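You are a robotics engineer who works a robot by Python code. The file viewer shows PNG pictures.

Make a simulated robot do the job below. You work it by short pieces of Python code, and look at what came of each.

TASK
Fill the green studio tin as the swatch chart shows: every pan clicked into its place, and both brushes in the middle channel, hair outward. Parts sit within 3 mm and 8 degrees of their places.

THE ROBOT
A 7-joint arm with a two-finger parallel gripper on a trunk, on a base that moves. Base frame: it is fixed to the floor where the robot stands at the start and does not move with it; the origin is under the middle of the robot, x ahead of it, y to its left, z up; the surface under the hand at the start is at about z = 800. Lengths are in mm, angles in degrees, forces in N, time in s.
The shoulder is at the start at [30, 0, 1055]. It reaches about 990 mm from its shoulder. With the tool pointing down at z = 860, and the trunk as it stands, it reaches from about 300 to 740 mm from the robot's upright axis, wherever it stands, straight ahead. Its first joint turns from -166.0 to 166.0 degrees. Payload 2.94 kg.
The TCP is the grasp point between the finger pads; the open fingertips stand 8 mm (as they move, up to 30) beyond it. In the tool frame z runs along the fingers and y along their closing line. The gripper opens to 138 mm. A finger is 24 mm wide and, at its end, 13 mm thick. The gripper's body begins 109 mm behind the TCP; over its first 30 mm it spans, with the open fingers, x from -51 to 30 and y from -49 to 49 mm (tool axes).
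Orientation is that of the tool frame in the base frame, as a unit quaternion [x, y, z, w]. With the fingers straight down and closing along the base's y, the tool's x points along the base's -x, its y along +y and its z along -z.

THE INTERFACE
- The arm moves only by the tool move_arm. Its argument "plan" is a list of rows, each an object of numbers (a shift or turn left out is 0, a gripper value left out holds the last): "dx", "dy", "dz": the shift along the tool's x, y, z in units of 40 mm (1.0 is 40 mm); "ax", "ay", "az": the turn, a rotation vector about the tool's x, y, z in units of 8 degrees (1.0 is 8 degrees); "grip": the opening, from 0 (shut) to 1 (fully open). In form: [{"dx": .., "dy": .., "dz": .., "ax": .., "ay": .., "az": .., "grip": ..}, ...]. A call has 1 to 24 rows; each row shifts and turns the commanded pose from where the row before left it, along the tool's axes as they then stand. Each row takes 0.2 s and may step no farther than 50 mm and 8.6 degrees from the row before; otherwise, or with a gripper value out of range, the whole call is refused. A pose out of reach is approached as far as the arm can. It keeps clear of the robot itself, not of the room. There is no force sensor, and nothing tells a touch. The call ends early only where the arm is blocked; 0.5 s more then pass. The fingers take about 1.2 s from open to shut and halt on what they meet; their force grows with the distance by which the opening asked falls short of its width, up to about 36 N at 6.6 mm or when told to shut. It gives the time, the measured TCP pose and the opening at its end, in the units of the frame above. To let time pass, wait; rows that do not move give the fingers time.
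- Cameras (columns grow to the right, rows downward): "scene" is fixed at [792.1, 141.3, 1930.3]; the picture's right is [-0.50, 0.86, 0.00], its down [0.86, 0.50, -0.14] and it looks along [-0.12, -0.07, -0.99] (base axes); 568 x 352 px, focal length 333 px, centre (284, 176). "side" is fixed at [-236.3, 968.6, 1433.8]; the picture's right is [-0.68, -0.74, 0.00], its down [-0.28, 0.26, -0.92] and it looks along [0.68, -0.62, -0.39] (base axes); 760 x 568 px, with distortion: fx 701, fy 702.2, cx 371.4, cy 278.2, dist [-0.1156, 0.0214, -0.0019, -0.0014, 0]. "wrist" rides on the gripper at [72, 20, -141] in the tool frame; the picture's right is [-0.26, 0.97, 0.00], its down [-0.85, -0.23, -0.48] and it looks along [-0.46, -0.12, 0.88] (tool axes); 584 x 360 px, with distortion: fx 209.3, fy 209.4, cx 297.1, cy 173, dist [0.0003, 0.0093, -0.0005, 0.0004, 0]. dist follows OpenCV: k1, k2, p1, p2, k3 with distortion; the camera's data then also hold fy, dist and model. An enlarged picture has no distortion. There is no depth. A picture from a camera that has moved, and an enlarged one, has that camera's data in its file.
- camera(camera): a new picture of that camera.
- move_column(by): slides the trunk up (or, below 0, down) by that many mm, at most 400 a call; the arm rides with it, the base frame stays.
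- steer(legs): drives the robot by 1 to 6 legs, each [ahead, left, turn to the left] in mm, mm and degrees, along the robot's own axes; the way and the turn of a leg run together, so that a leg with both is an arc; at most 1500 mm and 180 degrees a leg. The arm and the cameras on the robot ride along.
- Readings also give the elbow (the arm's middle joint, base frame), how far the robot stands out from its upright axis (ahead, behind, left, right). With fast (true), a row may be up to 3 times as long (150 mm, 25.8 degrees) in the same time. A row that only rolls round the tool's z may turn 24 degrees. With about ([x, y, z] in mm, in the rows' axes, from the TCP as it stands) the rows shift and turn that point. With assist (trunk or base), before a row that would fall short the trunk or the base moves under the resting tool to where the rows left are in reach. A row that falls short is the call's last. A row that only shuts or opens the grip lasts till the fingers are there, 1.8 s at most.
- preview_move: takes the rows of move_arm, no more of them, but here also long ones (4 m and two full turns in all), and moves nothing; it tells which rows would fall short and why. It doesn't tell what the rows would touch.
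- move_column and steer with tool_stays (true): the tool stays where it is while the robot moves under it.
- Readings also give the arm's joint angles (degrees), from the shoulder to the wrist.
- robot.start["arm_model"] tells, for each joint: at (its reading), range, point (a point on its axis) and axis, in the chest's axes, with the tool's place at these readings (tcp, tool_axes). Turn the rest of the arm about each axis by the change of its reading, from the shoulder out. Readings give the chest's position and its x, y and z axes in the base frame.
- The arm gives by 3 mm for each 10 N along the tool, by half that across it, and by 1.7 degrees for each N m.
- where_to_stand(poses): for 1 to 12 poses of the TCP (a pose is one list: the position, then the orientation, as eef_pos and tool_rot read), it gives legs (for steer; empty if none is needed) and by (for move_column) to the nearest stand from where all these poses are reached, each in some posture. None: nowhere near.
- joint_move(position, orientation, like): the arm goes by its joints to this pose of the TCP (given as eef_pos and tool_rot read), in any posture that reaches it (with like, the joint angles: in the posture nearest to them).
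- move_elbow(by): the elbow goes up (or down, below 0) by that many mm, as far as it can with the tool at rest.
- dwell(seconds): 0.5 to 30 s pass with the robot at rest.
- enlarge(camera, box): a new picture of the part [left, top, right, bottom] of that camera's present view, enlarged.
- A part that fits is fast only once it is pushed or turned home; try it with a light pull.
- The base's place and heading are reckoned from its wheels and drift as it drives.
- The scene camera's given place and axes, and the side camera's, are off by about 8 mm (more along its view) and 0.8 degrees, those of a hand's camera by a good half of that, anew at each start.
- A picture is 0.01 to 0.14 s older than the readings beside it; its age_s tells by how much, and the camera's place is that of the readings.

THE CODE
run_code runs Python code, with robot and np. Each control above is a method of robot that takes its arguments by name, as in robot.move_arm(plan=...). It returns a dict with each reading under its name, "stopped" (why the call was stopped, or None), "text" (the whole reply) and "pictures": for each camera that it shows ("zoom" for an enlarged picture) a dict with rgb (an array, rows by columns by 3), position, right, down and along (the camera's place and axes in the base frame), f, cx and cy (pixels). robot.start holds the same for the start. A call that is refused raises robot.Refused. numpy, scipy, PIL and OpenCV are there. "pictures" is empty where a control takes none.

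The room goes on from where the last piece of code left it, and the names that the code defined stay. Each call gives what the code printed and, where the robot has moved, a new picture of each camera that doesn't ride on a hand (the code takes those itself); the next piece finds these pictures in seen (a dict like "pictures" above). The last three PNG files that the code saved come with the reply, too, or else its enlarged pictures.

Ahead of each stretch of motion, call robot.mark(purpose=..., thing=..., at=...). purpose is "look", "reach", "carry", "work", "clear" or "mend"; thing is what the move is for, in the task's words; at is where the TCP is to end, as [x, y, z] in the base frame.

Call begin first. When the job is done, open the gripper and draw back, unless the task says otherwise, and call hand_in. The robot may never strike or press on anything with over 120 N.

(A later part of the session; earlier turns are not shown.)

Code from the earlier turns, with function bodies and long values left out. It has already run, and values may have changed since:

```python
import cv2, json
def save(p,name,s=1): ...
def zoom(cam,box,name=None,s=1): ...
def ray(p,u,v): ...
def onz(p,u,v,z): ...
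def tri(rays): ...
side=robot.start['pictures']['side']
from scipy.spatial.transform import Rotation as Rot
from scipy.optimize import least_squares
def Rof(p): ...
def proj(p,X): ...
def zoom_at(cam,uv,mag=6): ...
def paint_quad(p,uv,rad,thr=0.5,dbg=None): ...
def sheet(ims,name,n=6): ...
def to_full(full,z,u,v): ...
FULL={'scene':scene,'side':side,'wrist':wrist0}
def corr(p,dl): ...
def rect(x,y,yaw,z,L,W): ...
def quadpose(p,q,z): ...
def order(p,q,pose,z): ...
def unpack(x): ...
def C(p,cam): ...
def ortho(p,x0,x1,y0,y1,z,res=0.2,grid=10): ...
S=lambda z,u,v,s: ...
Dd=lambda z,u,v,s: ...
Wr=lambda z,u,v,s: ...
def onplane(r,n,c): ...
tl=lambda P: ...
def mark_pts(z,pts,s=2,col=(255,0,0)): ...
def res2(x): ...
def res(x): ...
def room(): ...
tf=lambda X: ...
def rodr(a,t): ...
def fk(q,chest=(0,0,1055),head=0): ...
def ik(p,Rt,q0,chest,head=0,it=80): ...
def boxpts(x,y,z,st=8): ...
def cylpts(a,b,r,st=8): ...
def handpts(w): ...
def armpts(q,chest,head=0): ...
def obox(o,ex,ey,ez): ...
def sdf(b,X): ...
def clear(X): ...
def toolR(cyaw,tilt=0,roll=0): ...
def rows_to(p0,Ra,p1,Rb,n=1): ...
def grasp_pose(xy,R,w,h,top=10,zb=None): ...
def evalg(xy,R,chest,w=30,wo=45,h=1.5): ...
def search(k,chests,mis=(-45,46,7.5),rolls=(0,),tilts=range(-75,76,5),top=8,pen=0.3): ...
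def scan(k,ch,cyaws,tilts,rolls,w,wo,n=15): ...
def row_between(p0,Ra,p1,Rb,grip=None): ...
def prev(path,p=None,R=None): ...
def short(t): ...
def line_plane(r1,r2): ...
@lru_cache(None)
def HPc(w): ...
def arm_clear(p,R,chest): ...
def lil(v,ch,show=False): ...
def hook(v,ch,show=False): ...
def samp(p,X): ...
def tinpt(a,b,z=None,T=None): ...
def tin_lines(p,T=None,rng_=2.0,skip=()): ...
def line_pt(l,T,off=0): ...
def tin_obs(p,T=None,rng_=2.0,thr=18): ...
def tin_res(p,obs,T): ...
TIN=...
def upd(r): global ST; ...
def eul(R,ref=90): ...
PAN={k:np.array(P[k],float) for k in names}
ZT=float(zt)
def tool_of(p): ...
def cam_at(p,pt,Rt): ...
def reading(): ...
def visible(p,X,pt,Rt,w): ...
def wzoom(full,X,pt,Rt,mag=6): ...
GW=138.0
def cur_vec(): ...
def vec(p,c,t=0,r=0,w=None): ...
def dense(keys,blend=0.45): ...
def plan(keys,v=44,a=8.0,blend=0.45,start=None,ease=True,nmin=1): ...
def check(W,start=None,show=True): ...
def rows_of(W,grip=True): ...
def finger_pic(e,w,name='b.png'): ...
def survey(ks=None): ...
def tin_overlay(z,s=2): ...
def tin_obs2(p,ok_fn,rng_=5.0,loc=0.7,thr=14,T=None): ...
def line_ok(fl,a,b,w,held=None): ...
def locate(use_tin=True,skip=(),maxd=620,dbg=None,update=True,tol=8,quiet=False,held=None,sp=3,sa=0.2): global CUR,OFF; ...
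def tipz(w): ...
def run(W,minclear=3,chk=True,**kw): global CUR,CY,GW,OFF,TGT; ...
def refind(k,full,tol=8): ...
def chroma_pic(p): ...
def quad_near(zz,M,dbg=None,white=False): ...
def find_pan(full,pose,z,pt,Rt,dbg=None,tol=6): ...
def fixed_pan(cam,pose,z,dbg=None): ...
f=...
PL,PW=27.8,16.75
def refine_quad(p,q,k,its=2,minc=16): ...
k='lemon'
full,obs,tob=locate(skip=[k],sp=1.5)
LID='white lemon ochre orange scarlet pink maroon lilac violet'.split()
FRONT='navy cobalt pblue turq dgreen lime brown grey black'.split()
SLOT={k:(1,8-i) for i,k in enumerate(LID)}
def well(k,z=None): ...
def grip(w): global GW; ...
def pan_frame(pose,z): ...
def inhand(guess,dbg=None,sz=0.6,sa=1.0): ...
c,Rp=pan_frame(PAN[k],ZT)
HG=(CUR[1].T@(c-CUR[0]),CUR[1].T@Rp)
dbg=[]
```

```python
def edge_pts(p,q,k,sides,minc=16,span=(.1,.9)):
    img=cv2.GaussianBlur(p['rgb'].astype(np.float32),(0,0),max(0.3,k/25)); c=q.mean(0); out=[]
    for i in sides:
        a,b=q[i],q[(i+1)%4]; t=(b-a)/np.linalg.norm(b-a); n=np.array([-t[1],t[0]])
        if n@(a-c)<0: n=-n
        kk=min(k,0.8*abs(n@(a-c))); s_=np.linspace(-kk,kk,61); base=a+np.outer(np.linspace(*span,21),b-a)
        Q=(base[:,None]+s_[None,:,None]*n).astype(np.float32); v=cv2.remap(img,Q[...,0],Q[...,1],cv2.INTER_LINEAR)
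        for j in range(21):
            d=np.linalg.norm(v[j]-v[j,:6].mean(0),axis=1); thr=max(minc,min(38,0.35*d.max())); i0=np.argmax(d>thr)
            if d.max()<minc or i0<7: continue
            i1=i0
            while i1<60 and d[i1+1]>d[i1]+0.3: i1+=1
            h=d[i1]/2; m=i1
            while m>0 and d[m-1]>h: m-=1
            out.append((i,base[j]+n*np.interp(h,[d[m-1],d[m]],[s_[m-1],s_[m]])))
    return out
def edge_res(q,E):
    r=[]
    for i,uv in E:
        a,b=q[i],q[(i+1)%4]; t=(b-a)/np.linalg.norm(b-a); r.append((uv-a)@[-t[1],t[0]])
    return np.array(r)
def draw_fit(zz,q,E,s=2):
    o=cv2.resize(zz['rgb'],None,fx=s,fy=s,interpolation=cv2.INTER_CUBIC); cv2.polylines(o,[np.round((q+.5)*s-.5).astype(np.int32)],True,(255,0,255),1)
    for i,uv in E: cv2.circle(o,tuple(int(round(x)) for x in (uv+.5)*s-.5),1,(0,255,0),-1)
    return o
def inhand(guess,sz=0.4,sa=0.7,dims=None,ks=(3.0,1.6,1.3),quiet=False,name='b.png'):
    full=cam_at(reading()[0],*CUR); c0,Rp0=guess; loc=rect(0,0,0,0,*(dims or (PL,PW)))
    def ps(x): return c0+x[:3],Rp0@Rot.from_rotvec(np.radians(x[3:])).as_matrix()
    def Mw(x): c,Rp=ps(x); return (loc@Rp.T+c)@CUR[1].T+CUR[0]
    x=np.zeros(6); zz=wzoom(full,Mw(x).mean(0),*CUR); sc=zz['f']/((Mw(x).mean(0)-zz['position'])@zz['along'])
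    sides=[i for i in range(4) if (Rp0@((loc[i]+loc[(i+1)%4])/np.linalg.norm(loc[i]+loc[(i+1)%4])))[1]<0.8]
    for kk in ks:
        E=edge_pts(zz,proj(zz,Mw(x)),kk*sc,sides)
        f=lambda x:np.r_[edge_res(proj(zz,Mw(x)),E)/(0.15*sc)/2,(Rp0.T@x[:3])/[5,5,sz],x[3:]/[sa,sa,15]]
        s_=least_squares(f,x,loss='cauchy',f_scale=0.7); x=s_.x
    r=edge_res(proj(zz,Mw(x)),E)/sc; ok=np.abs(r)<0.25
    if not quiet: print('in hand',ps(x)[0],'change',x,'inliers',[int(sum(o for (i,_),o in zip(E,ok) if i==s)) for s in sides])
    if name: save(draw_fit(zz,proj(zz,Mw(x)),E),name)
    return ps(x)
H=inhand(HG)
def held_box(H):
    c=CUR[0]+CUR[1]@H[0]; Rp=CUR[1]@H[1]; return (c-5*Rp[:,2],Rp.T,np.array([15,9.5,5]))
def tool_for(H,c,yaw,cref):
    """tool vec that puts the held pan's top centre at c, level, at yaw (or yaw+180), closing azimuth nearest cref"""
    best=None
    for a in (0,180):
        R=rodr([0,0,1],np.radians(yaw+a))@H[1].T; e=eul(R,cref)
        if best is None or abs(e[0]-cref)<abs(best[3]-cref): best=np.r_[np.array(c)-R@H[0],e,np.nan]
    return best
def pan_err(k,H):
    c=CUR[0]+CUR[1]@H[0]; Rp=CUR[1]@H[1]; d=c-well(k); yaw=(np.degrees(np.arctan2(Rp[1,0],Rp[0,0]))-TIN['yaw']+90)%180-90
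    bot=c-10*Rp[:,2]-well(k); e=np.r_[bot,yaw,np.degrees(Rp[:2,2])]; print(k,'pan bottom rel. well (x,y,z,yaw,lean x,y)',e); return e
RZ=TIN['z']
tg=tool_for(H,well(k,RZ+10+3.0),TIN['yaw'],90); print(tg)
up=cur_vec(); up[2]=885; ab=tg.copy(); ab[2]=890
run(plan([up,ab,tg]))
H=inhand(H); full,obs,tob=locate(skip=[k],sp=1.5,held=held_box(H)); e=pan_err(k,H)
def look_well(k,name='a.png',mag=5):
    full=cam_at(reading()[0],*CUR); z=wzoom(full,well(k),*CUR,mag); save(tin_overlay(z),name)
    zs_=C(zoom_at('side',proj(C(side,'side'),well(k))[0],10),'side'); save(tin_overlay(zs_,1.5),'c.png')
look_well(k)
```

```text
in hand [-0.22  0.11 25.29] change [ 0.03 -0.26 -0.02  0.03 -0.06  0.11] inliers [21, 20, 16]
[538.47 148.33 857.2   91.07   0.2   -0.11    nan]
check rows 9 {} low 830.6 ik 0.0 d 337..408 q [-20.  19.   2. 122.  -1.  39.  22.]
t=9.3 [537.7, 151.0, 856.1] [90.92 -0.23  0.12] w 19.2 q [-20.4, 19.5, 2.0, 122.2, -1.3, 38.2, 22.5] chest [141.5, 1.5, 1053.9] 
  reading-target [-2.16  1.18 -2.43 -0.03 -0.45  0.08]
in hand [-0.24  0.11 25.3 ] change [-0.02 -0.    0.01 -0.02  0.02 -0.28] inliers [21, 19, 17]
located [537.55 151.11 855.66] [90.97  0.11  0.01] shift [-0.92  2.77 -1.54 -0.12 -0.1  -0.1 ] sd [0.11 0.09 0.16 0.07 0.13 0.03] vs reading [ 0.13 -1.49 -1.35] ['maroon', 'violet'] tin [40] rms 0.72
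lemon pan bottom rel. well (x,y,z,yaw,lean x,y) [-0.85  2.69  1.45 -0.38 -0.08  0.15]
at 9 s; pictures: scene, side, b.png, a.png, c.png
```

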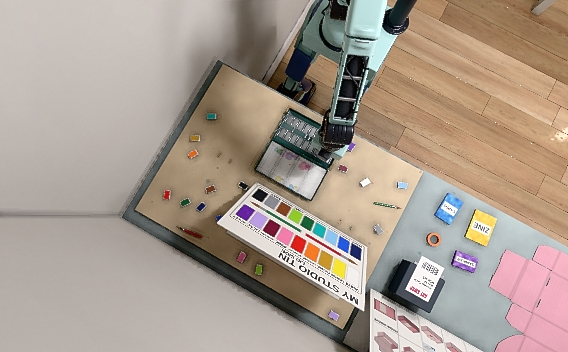

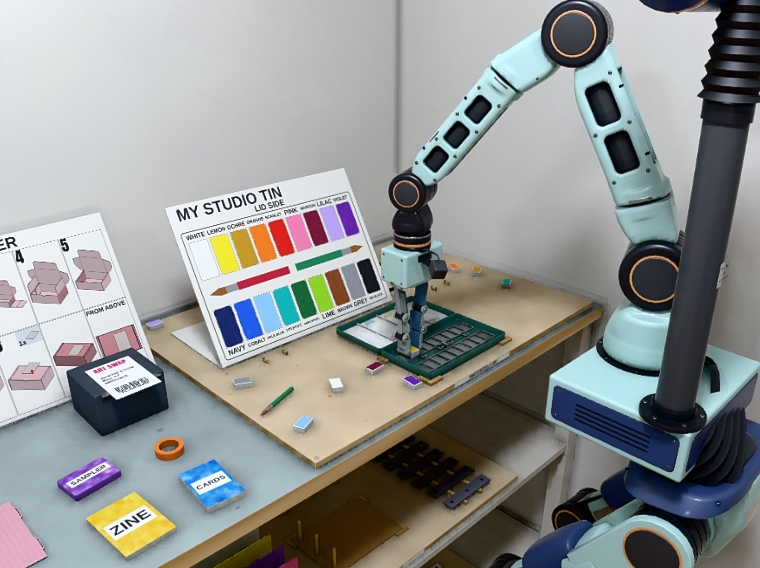

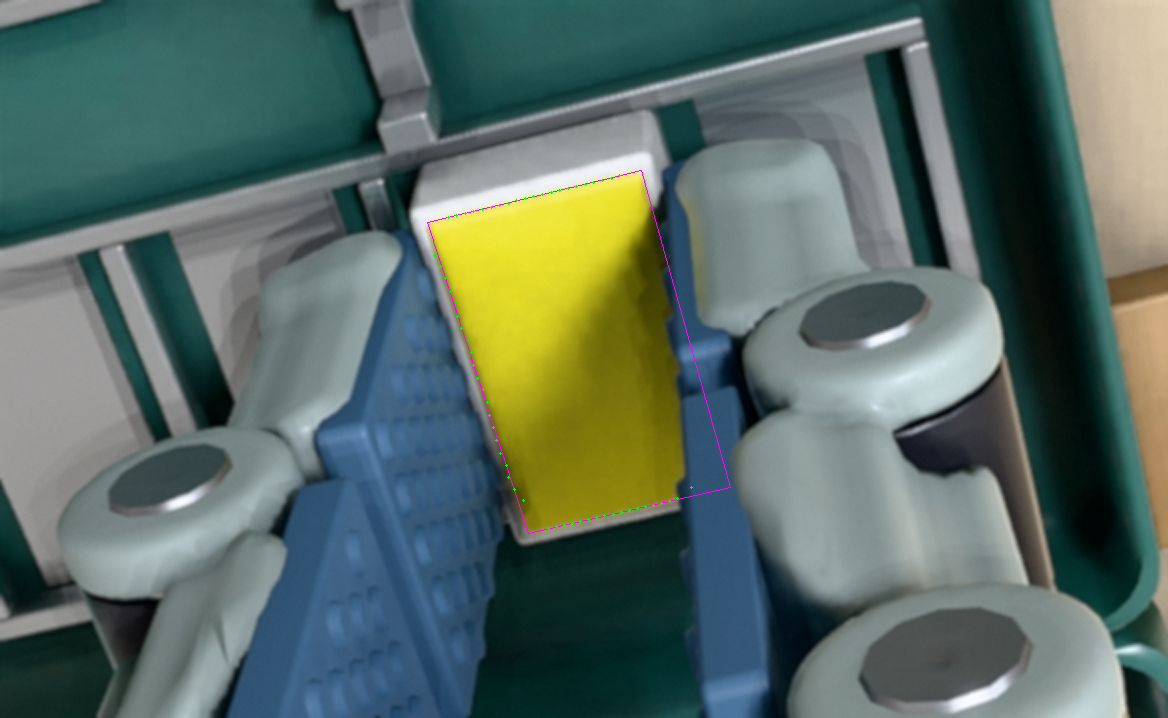

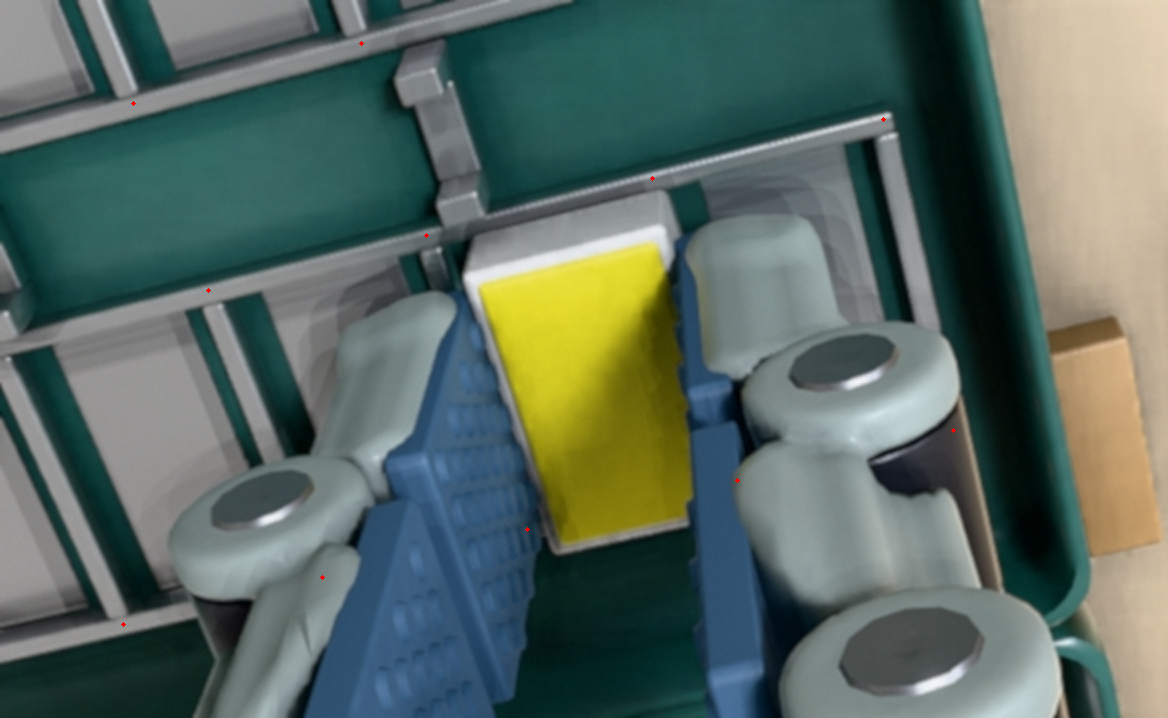

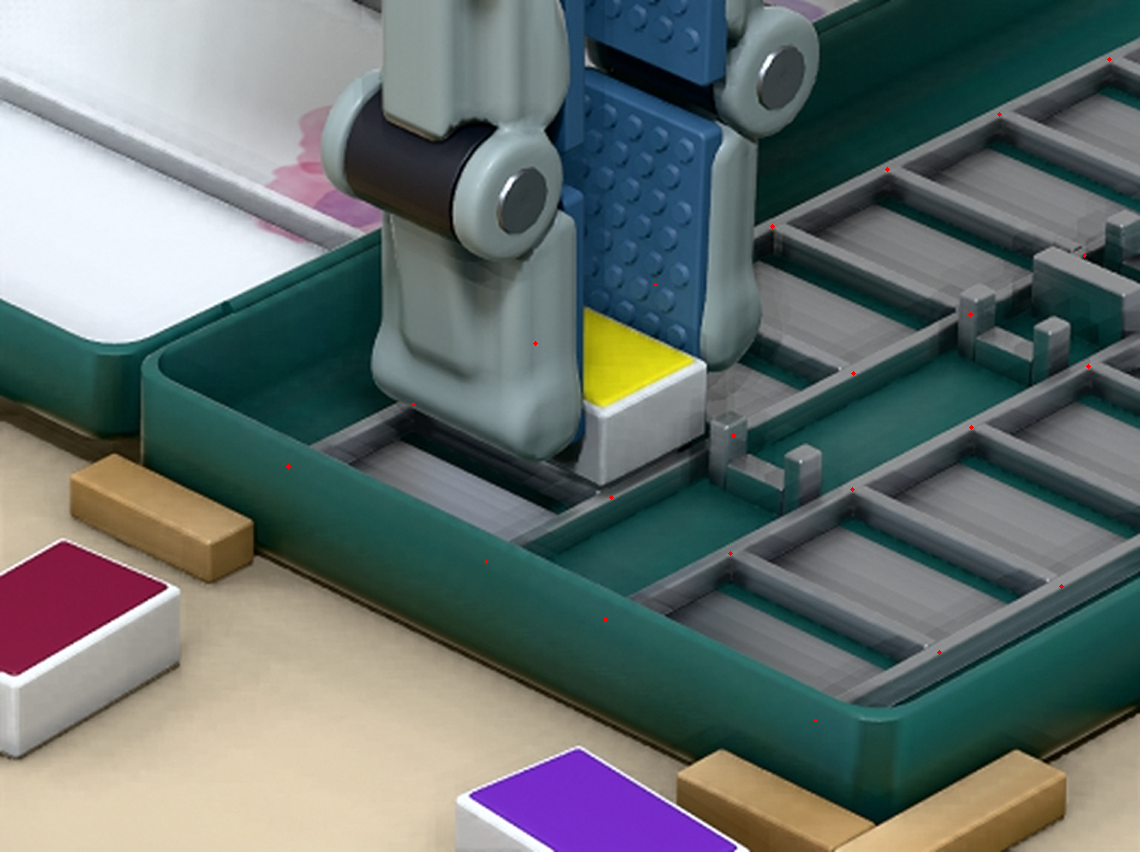

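```python
full,obs,tob=locate(skip=list(PAN),sp=1.5,held=held_box(H)); e=pan_err(k,H)
tg=tool_for(H,well(k,RZ+10+1.5),TIN['yaw'],90)
run(plan([tg],nmin=1),chk=False)
full,obs,tob=locate(skip=list(PAN),sp=1.5,held=held_box(H)); e=pan_err(k,H)
```

```text
located [537.52 151.19 855.73] [90.97  0.11  0.03] shift [-0.03  0.09  0.07 -0.01  0.    0.  ] sd [0.12 0.1  0.31 0.1  0.13 0.04] vs reading [ 0.1  -1.4  -1.28] [] tin [40] rms 0.28
lemon pan bottom rel. well (x,y,z,yaw,lean x,y) [-0.89  2.77  1.52 -0.37 -0.07  0.16]
t=10.0 [540.3, 147.2, 857.7] [91.49  0.22 -0.46] w 19.2 q [-19.2, 19.6, 2.3, 122.0, -0.6, 38.4, 20.5] chest [141.4, 1.5, 1053.9] 
  reading-target [ 1.56 -1.68  1.64  0.15  0.31 -0.17]
located [539.43 147.39 855.76] [91.45  0.31 -0.37] shift [ 0.98 -0.94  0.05  0.23  0.14  0.11] sd [0.12 0.11 0.33 0.12 0.15 0.04] vs reading [-0.48 -0.66 -2.88] [] tin [41] rms 0.28
lemon pan bottom rel. well (x,y,z,yaw,lean x,y) [ 0.9  -0.79  1.55  0.11  0.14 -0.23]
at 10 s; pictures: scene, side, 293_zoom.png, 297_zoom.png
```

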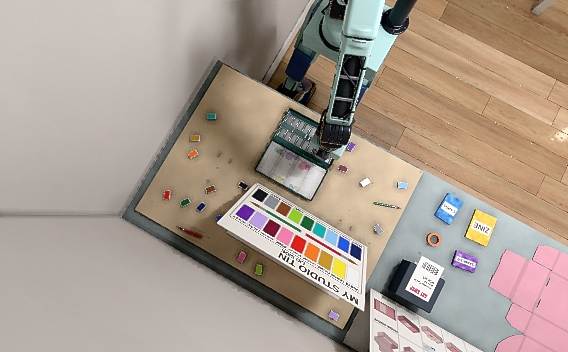

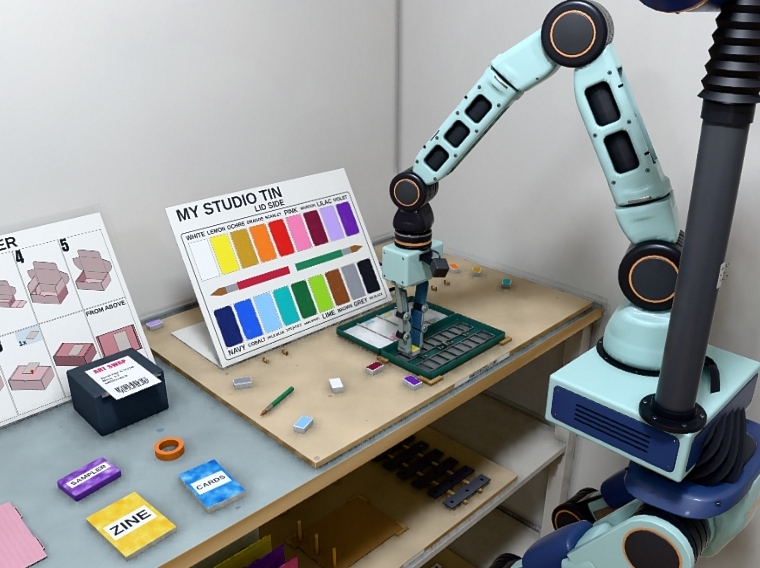

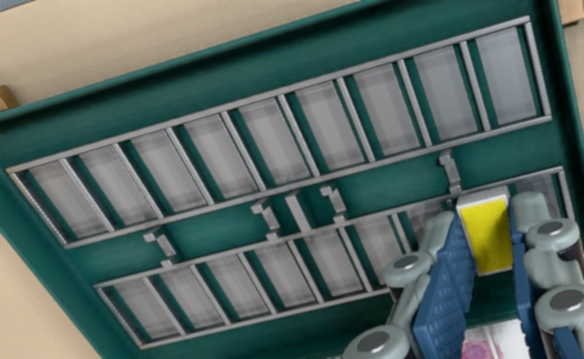

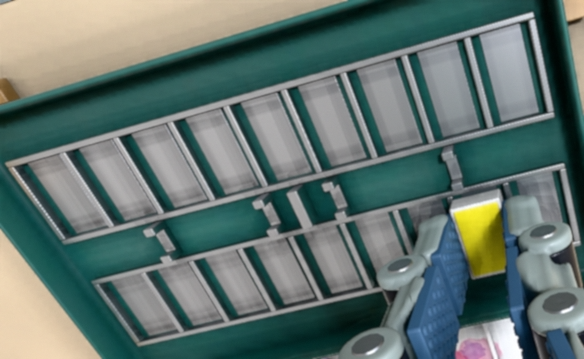

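```python
upd(robot.dwell(seconds=0.6))
full,obs,tob=locate(skip=list(PAN),sp=1.5,held=held_box(H)); e=pan_err(k,H); save(np.zeros((4,4,3),np.uint8),'a.png')
```

```text
t=10.6 [540.3, 147.2, 857.7] [91.6   0.11 -0.35] w 19.2 q [-19.3, 19.6, 2.3, 122.0, -0.7, 38.3, 20.5] chest [141.5, 1.4, 1053.9] 
located [539.48 147.51 855.93] [91.48  0.33 -0.39] shift [0.   0.03 0.15 0.03 0.04 0.01] sd [0.12 0.1  0.3  0.1  0.13 0.04] vs reading [-0.47 -0.62 -2.73] [] tin [41] rms 0.27
lemon pan bottom rel. well (x,y,z,yaw,lean x,y) [ 0.94 -0.66  1.73  0.13  0.16 -0.25]
at 11 s; pictures: scene, side
```

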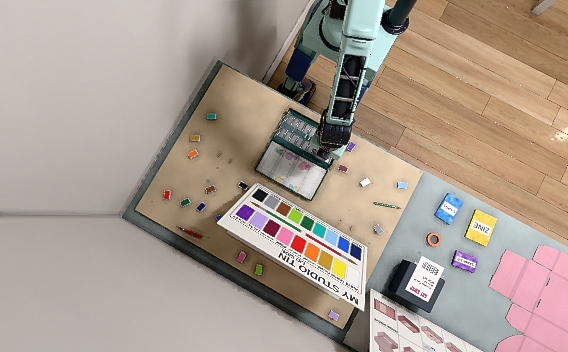

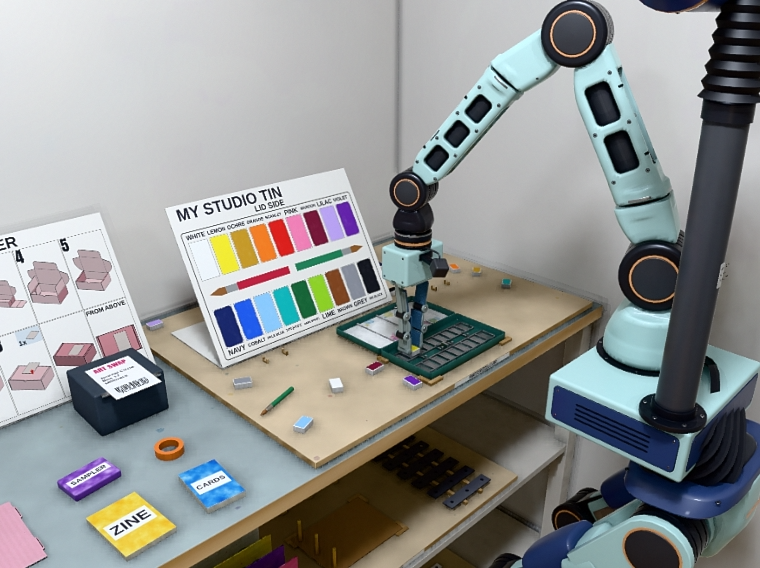

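```python
tg=tool_for(H,well(k,RZ+10-1.5),TIN['yaw'],90); c0=cur_vec(); tg[3:6]=c0[3:6]; tg[:2]=c0[:2]-0.8*e[:2]; tg[6]=GW
mid=tg.copy(); mid[2]=c0[2]-0.5
run(np.array([mid,(mid+tg)/2,tg]),chk=False)
H2=inhand(H); full,obs,tob=locate(skip=list(PAN),sp=1.5,held=held_box(H)); e=pan_err(k,H2); look_well(k)
```

```text
t=11.7 [538.6, 148.3, 852.4] [91.6   0.11 -0.35] w 19.2 q [-19.4, 20.0, 2.3, 122.3, -0.7, 37.7, 20.7] chest [141.5, 1.4, 1053.9] 
  reading-target [ 0.3  -0.09 -1.32 -0.03 -0.08 -0.16]
in hand [-0.24  0.12 25.29] change [ 0.    0.01 -0.01  0.02 -0.02  0.18] inliers [21, 20, 16]
located [538.66 147.9  852.16] [91.46  0.32 -0.44] shift [-0.07 -0.13 -0.54  0.04 -0.01 -0.01] sd [0.11 0.1  0.3  0.1  0.13 0.04] vs reading [-0.86 -0.68 -1.95] [] tin [39] rms 0.26
lemon pan bottom rel. well (x,y,z,yaw,lean x,y) [ 0.12 -0.22 -2.04  0.3   0.12 -0.32]
at 12 s; pictures: scene, side, b.png, a.png, c.png
```

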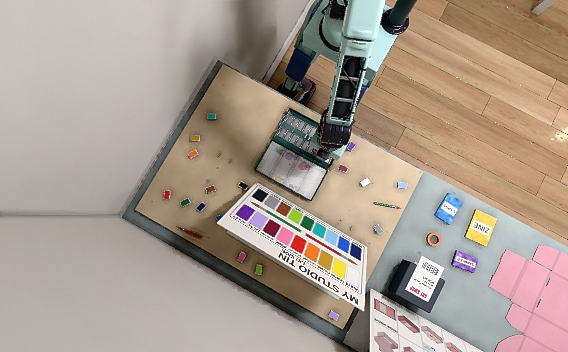

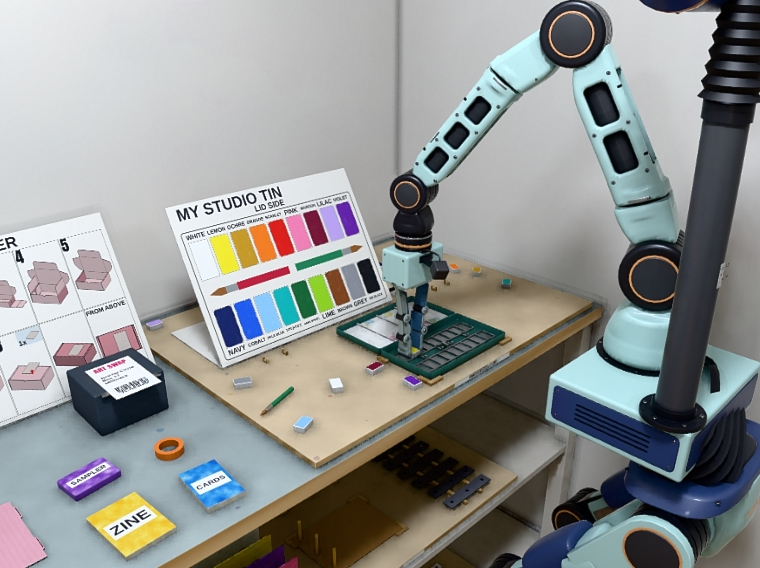

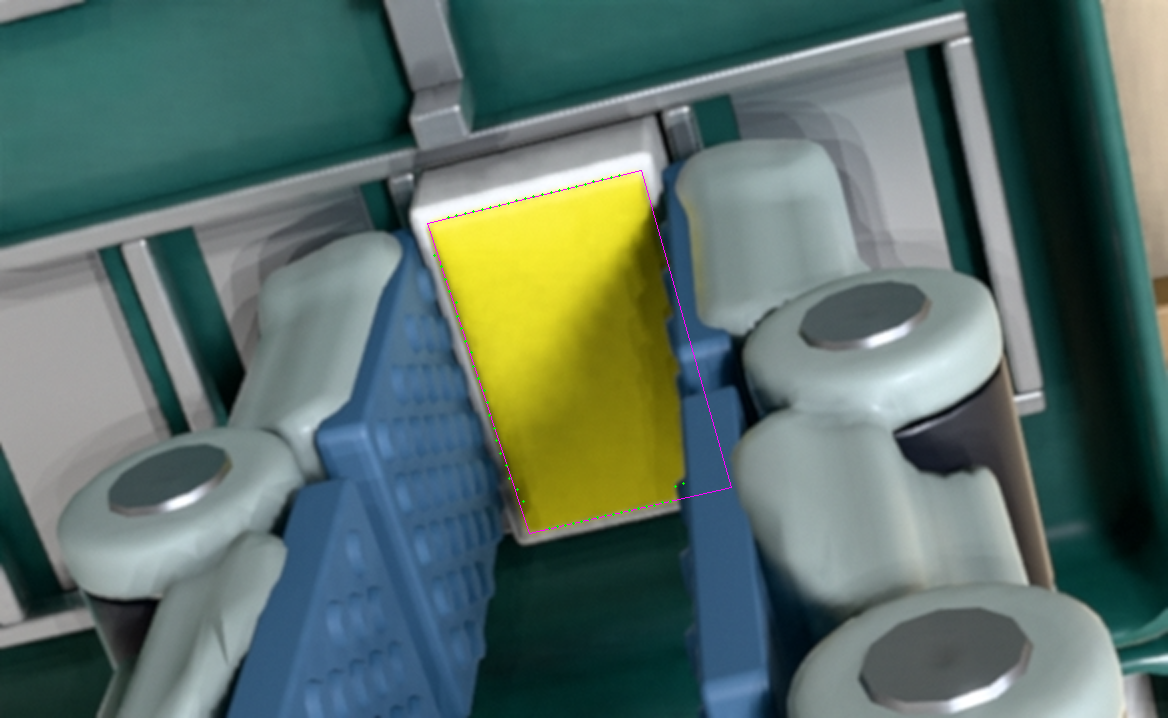

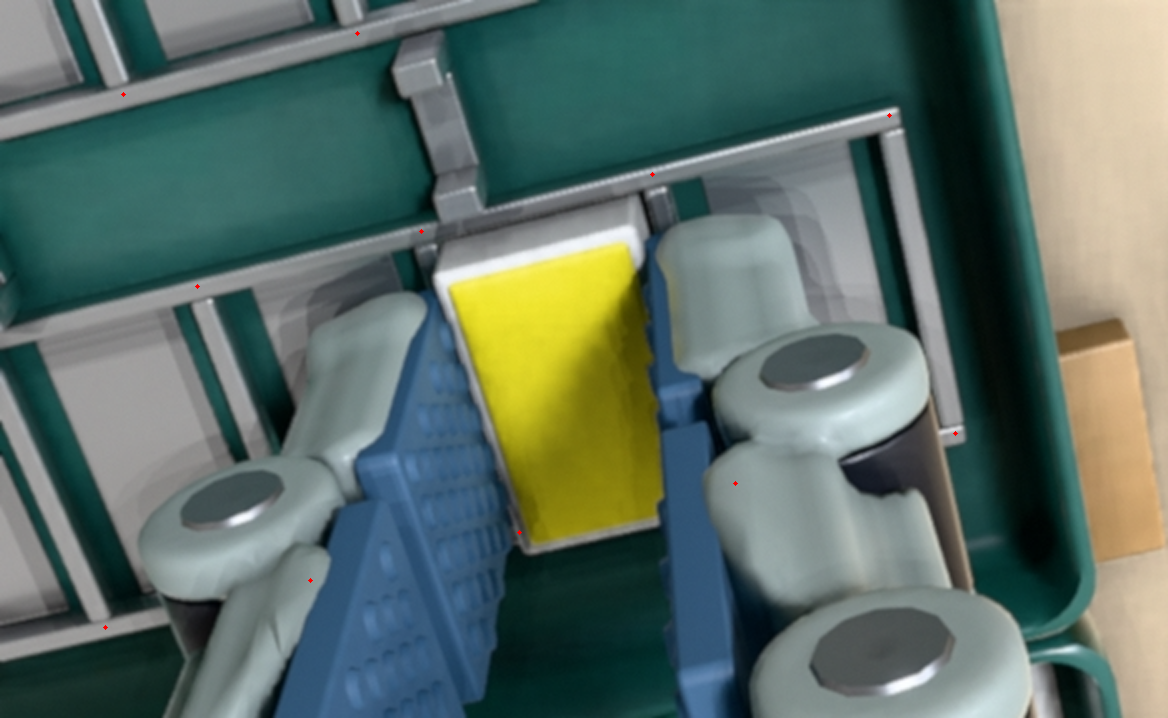

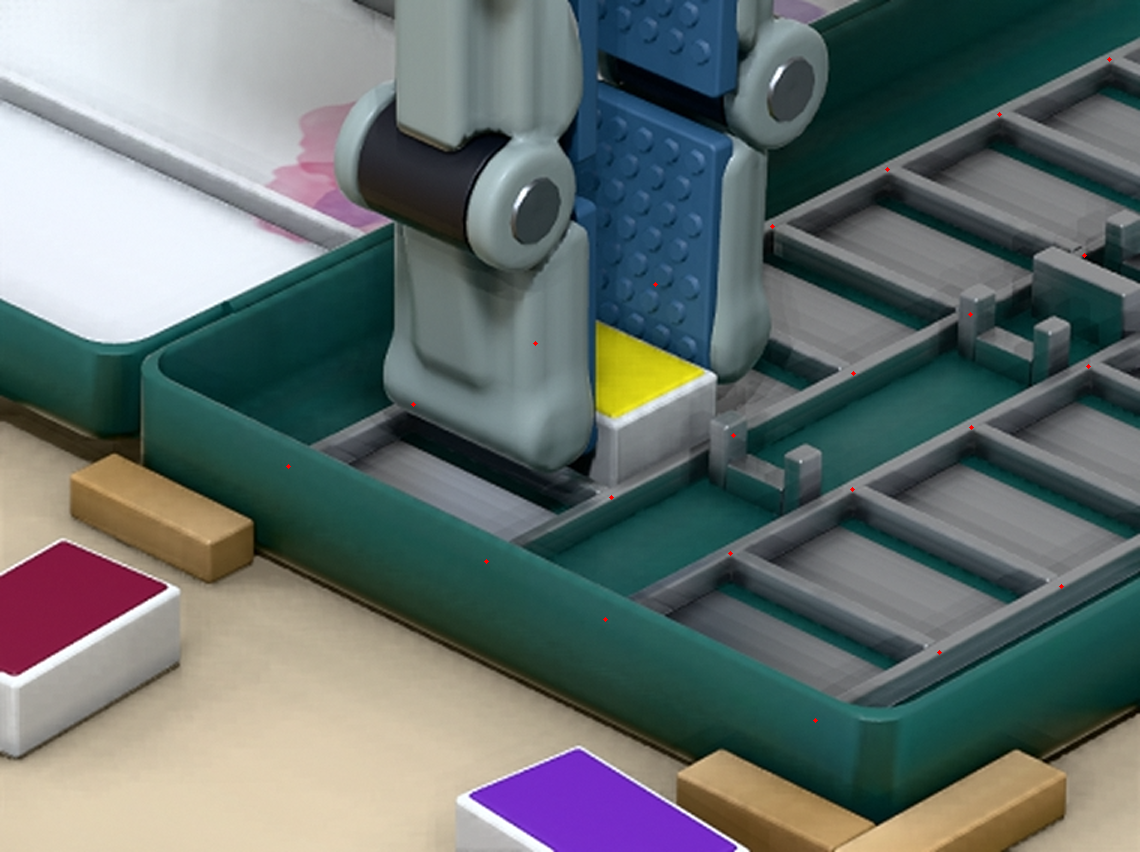

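```python
def zstep(dz,n=2):
    """move the commanded pose along the base z by dz (contact expected); the located pose is refreshed from the readings"""
    global CUR
    d=CUR[1].T@[0,0,dz]/40/n
    r=upd(robot.move_arm(plan=[dict(dx=float(d[0]),dy=float(d[1]),dz=float(d[2]))]*n)); return r
robot.mark(purpose='work',thing='lemon pan (click it in)',at=list(well('lemon',849)))
for dz in (-3,-4.5):
    zstep(dz); H2=inhand(H,sz=1.0); full,obs,tob=locate(skip=list(PAN),sp=3,held=held_box(H)); e=pan_err(k,H2)
look_well(k)
```

```text
t=12.2 [538.6, 148.3, 852.2] [91.6  -0.   -0.34] w 19.2 q [-19.4, 20.1, 2.3, 122.2, -0.7, 37.6, 20.7] chest [141.2, 1.4, 1054.0] 
in hand [-0.21  0.13 25.22] change [ 0.03  0.02 -0.07  0.04 -0.03  0.11] inliers [21, 19, 16]
located [538.64 147.98 851.82] [91.49  0.29 -0.4 ] shift [ 0.08  0.   -0.2  -0.01  0.01  0.01] sd [0.11 0.1  0.3  0.1  0.13 0.04] vs reading [-0.79 -0.67 -2.15] [] tin [41] rms 0.28
lemon pan bottom rel. well (x,y,z,yaw,lean x,y) [ 0.1  -0.16 -2.32  0.25  0.08 -0.3 ]
t=12.8 [538.5, 148.3, 852.2] [91.49 -0.   -0.34] w 19.2 q [-19.5, 20.2, 2.3, 122.2, -0.8, 37.5, 20.8] chest [140.4, 0.2, 1054.7] 
in hand [-0.21  0.13 25.23] change [ 0.02  0.02 -0.07  0.03 -0.03  0.14] inliers [21, 19, 16]
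located [538.6  147.99 851.72] [91.47  0.23 -0.37] shift [ 1.57 -0.48  1.21  0.08 -0.02  0.  ] sd [0.11 0.1  0.31 0.11 0.13 0.04] vs reading [ 0.78 -1.16 -0.93] [] tin [41] rms 0.28
lemon pan bottom rel. well (x,y,z,yaw,lean x,y) [ 0.1  -0.17 -2.42  0.26  0.02 -0.26]
at 13 s; pictures: scene, side, b.png, a.png, c.png
```

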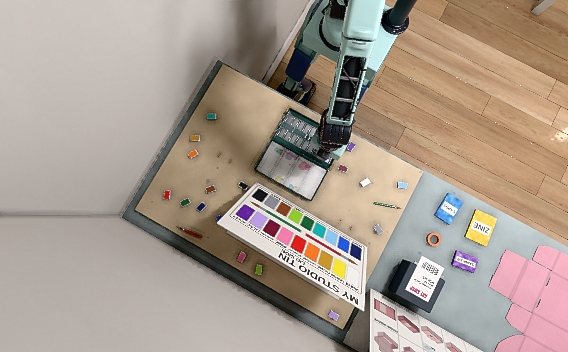

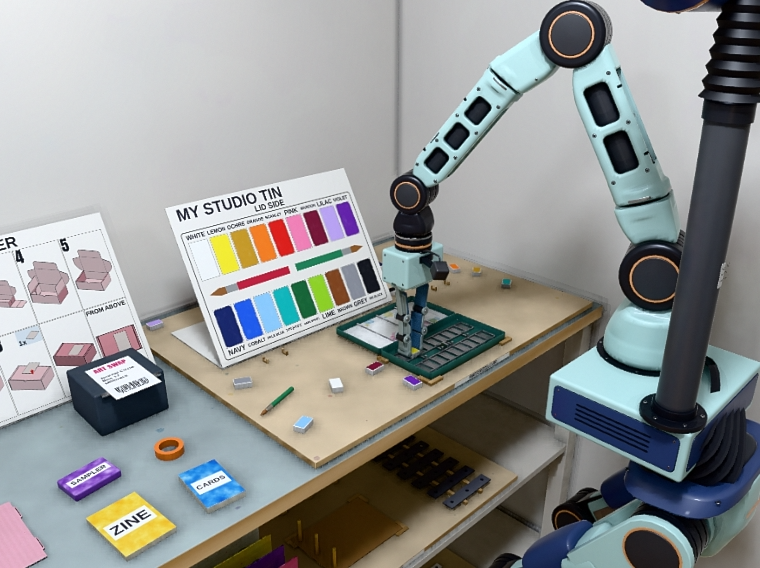

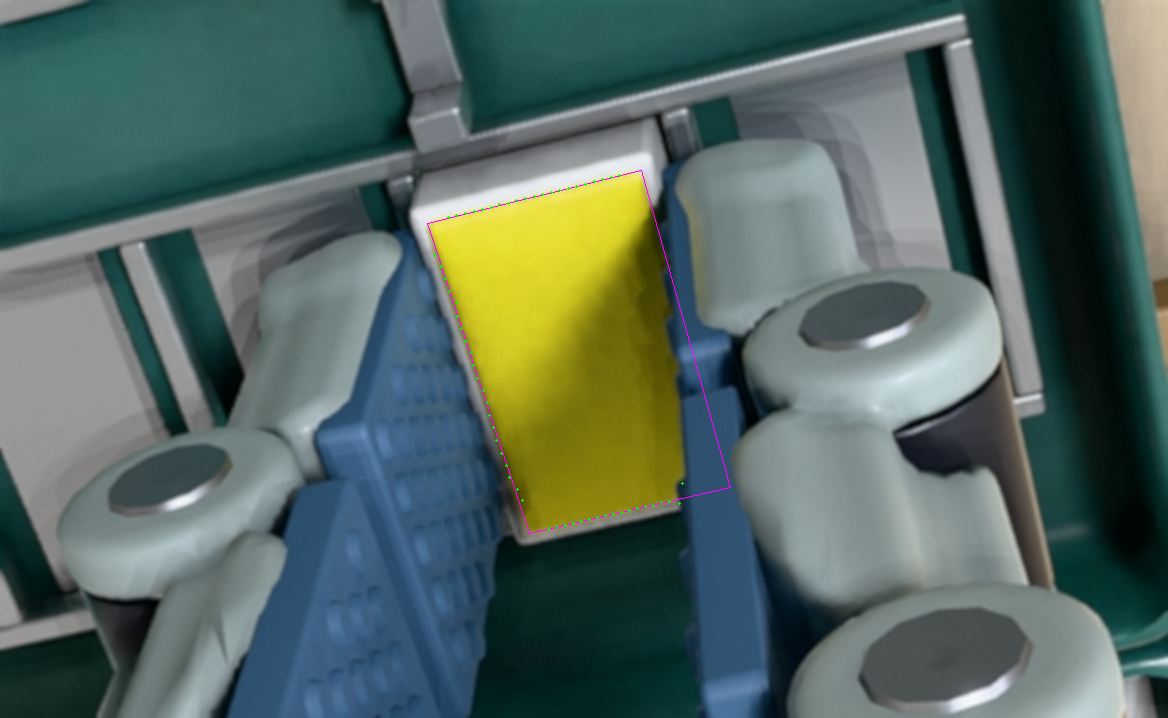

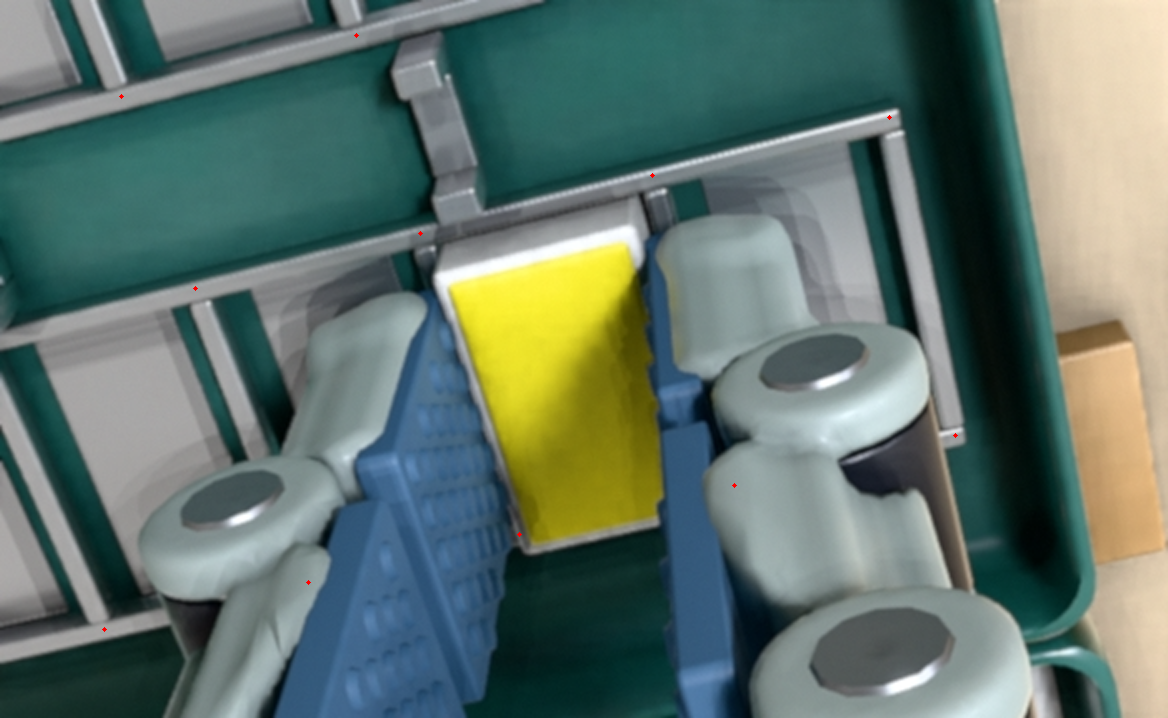

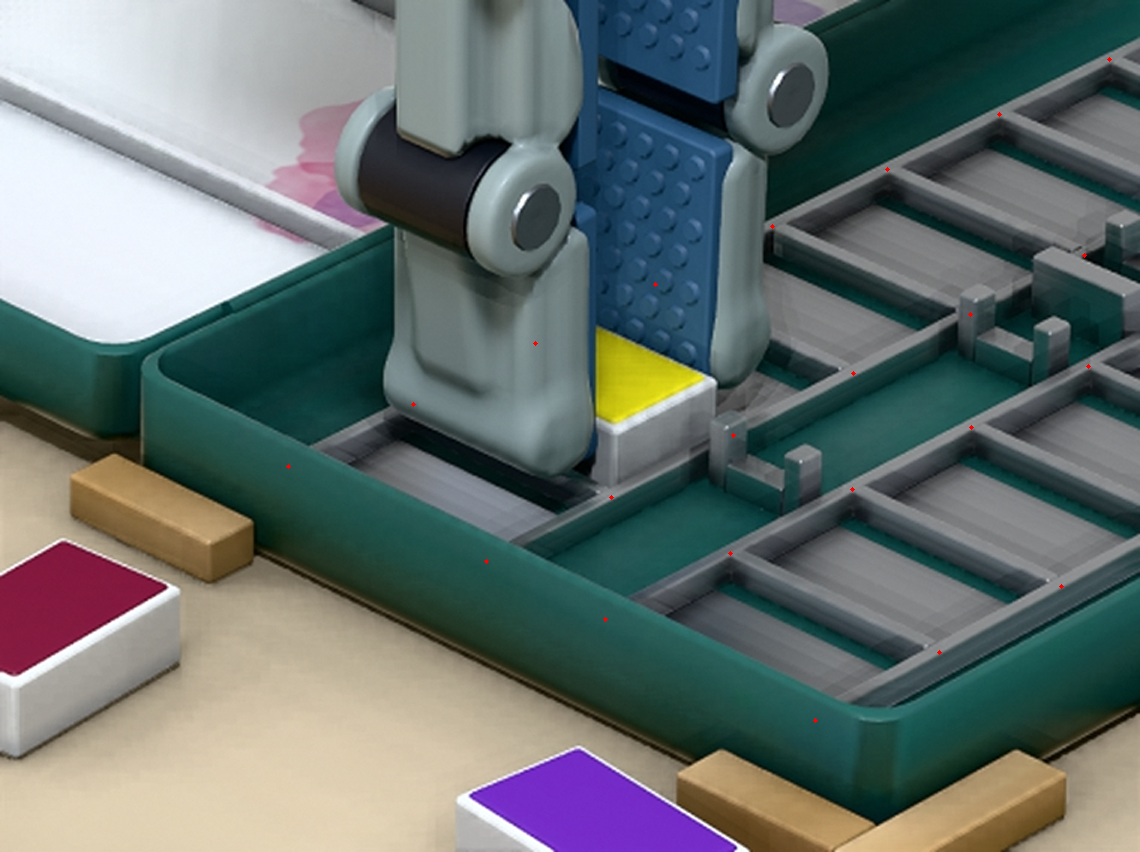

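```python
zv=C(zoom_at('side',proj(C(side,'side'),np.r_[PAN['violet'][:2],ZT])[0],14),'side')
save(mark_pts(zv,np.vstack([rect(*PAN['violet'],ZT,PL,PW),rect(*PAN['violet'],ZT-10,30,19),rect(*PAN['violet'],ZT-11,30,19)]),1.5),'a.png')
zstep(7.1+2.0); H2=inhand(H,sz=1.0); full,obs,tob=locate(skip=list(PAN),sp=3,held=held_box(H)); e=pan_err(k,H2)
zs_=C(zoom_at('side',proj(C(side,'side'),well(k))[0],10),'side'); save(tin_overlay(zs_,1.5),'c.png')
```

```text
t=13.7 [536.7, 147.4, 855.9] [91.49 -0.   -0.34] w 19.2 q [-19.4, 19.7, 2.3, 122.4, -0.6, 37.9, 20.7] chest [139.8, 0.3, 1054.5] 
in hand [-0.22  0.12 25.25] change [ 0.01  0.01 -0.04  0.01 -0.02  0.05] inliers [21, 19, 16]
located [538.29 147.84 853.81] [91.36  0.29 -0.48] shift [ 0.29  1.51 -1.04  0.01 -0.05 -0.02] sd [0.12 0.1  0.31 0.11 0.13 0.04] vs reading [ 1.08  0.36 -1.97] [] tin [40] rms 0.27
lemon pan bottom rel. well (x,y,z,yaw,lean x,y) [-0.23 -0.27 -0.35  0.07  0.09 -0.35]
at 14 s; pictures: scene, side, a.png, b.png, c.png
```

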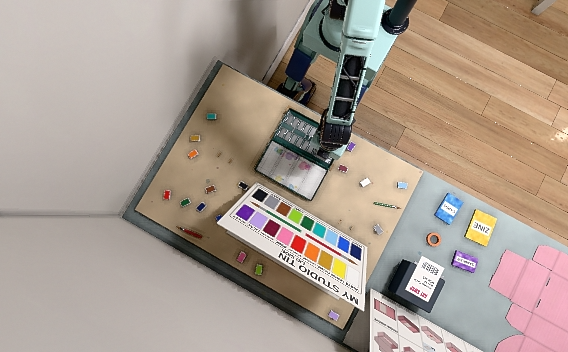

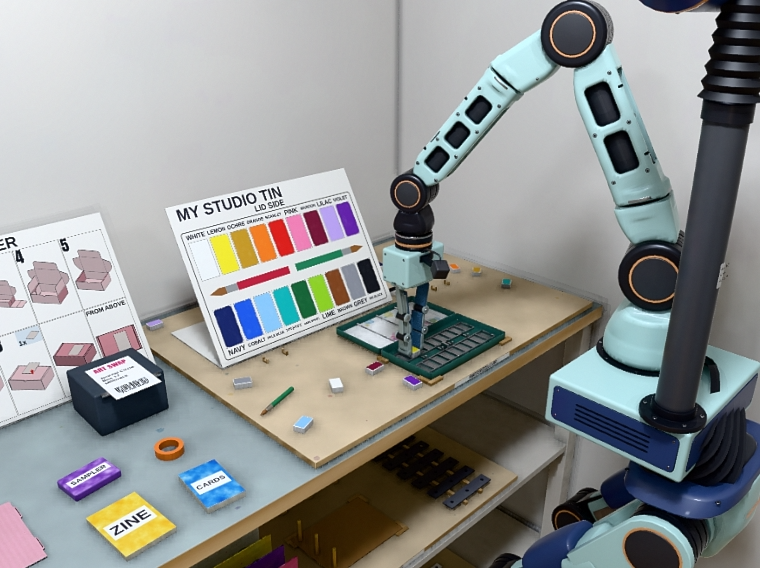

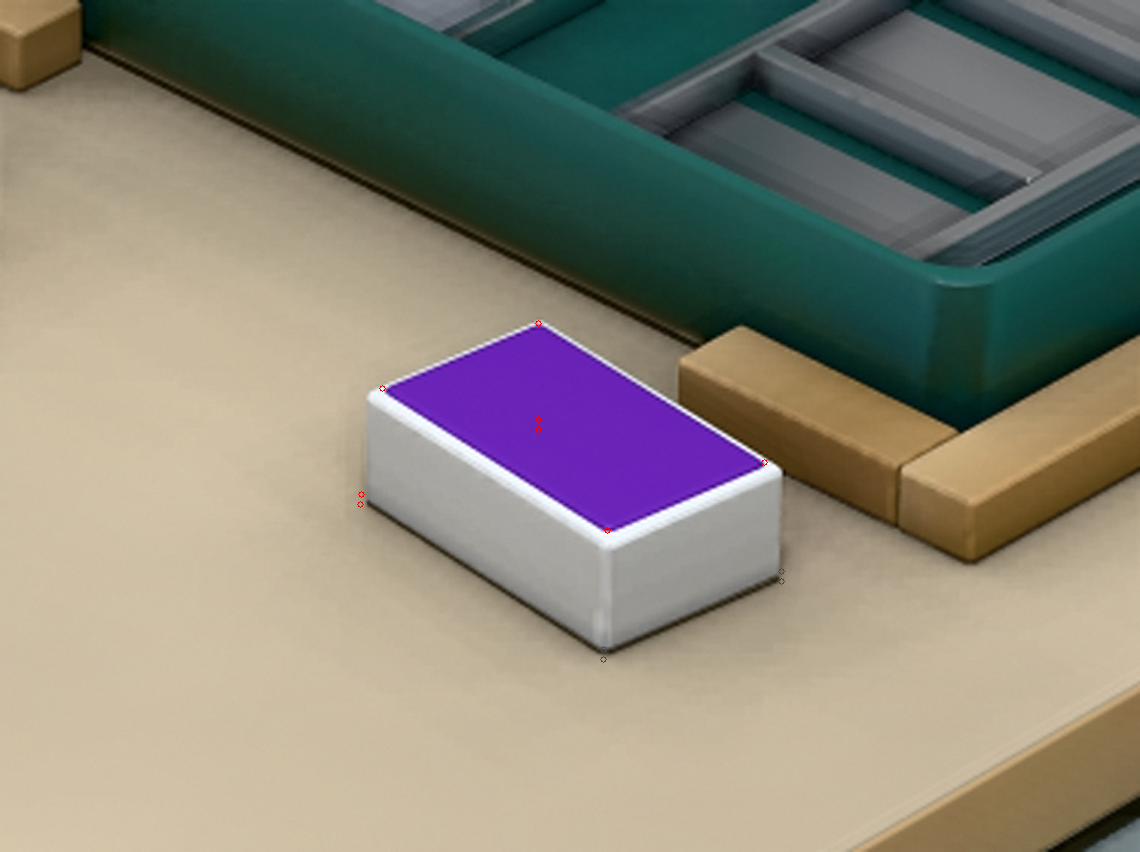

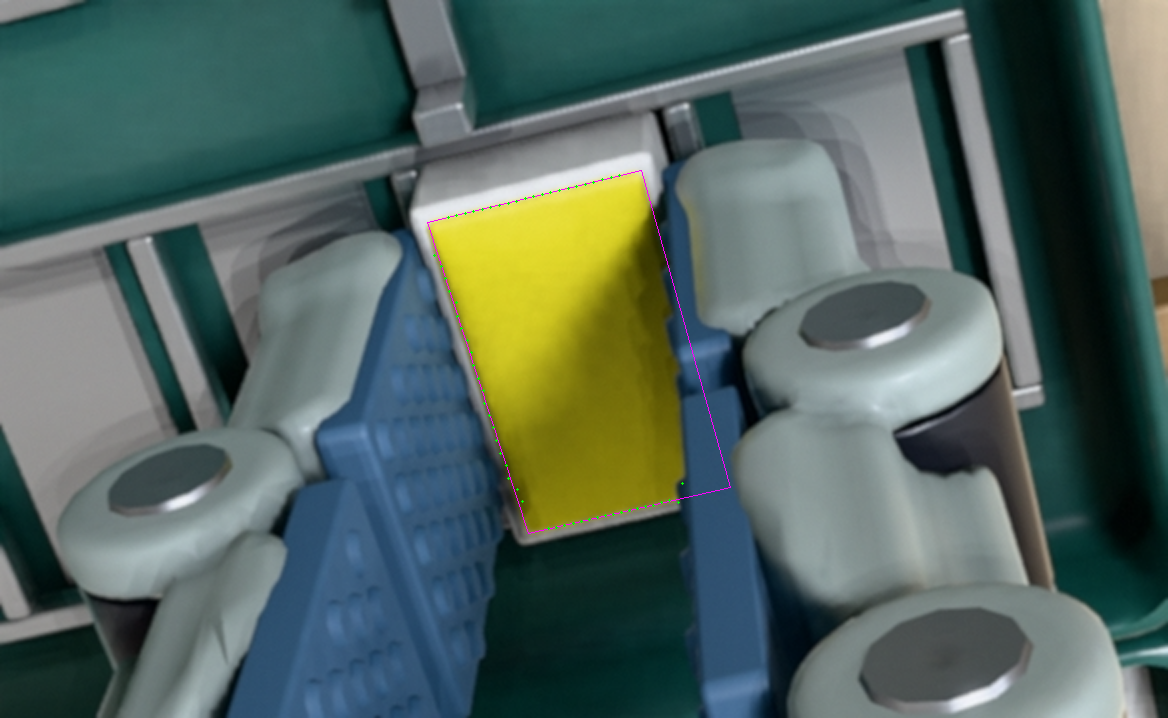

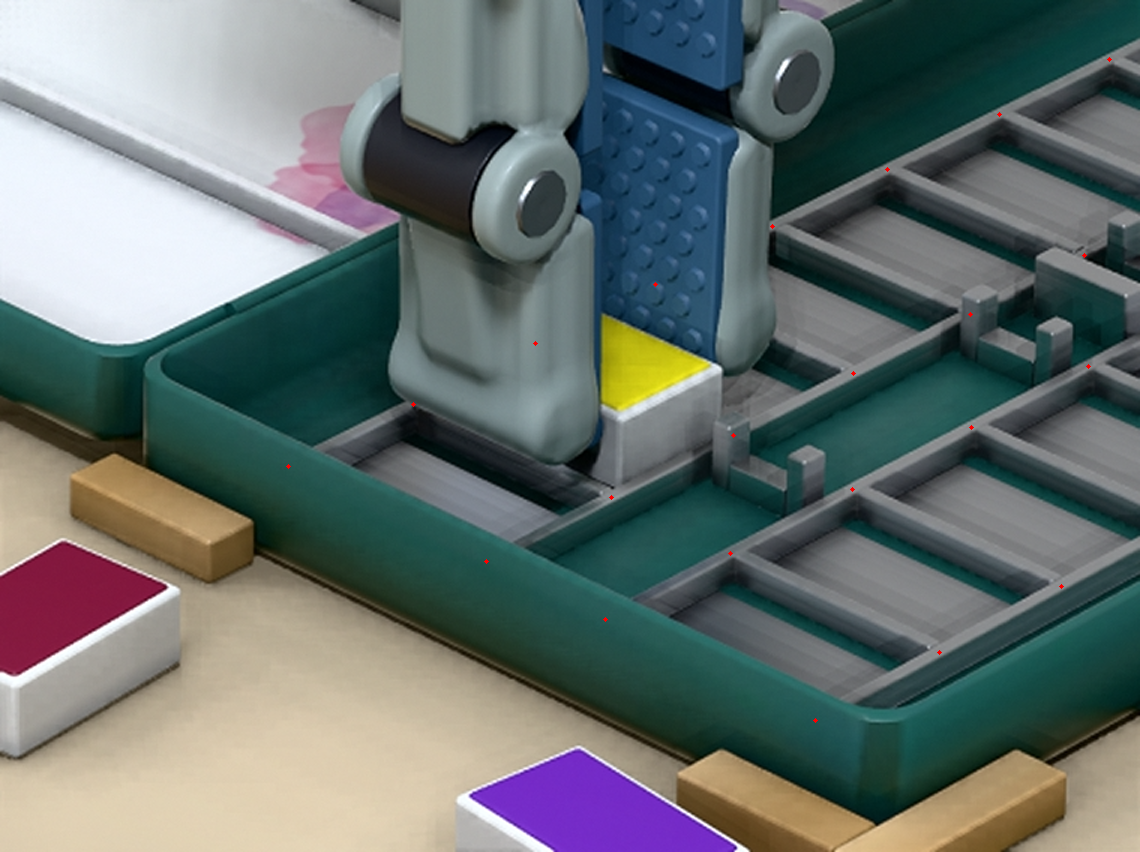

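```python
def side_tin():
    z=C(zoom('side',[375,305,505,400]),'side'); o=tin_obs2(z,lambda l:l[1]==-1); r=tin_res(z,o,TIN); kk=np.array([l[0]=='d' for l,_ in o]); return np.array([np.median(r[~kk])-0.81,np.median(r[kk])+0.51])
def meas():
    H2=inhand(H,sz=1.0,quiet=True); full,obs,tob=locate(skip=list(PAN),sp=3,held=held_box(H),quiet=True); e=pan_err(k,H2); print('   tin by side',side_tin()); return e
print(side_tin())
zstep(-2.07-8,3); meas()
zstep(8+0.7,3); meas()
```

```text
[-0.23 -0.16]
t=14.6 [538.7, 148.0, 852.5] [91.49  0.23 -0.12] w 19.2 q [-19.7, 20.5, 2.2, 121.9, -1.0, 37.9, 21.1] chest [137.8, 0.2, 1055.7] 
lemon pan bottom rel. well (x,y,z,yaw,lean x,y) [-0.11 -0.14 -2.94  0.06  0.26 -0.06]
   tin by side [-0.25 -0.17]
t=15.5 [538.0, 147.8, 853.7] [91.49  0.34 -0.  ] w 19.2 q [-19.6, 20.0, 2.2, 121.9, -0.9, 38.5, 21.0] chest [140.7, 0.0, 1054.5] 
lemon pan bottom rel. well (x,y,z,yaw,lean x,y) [-0.24 -0.27 -0.49  0.12  0.43 -0.01]
   tin by side [-0.22 -0.21]
at 16 s; pictures: scene, side, b.png
```

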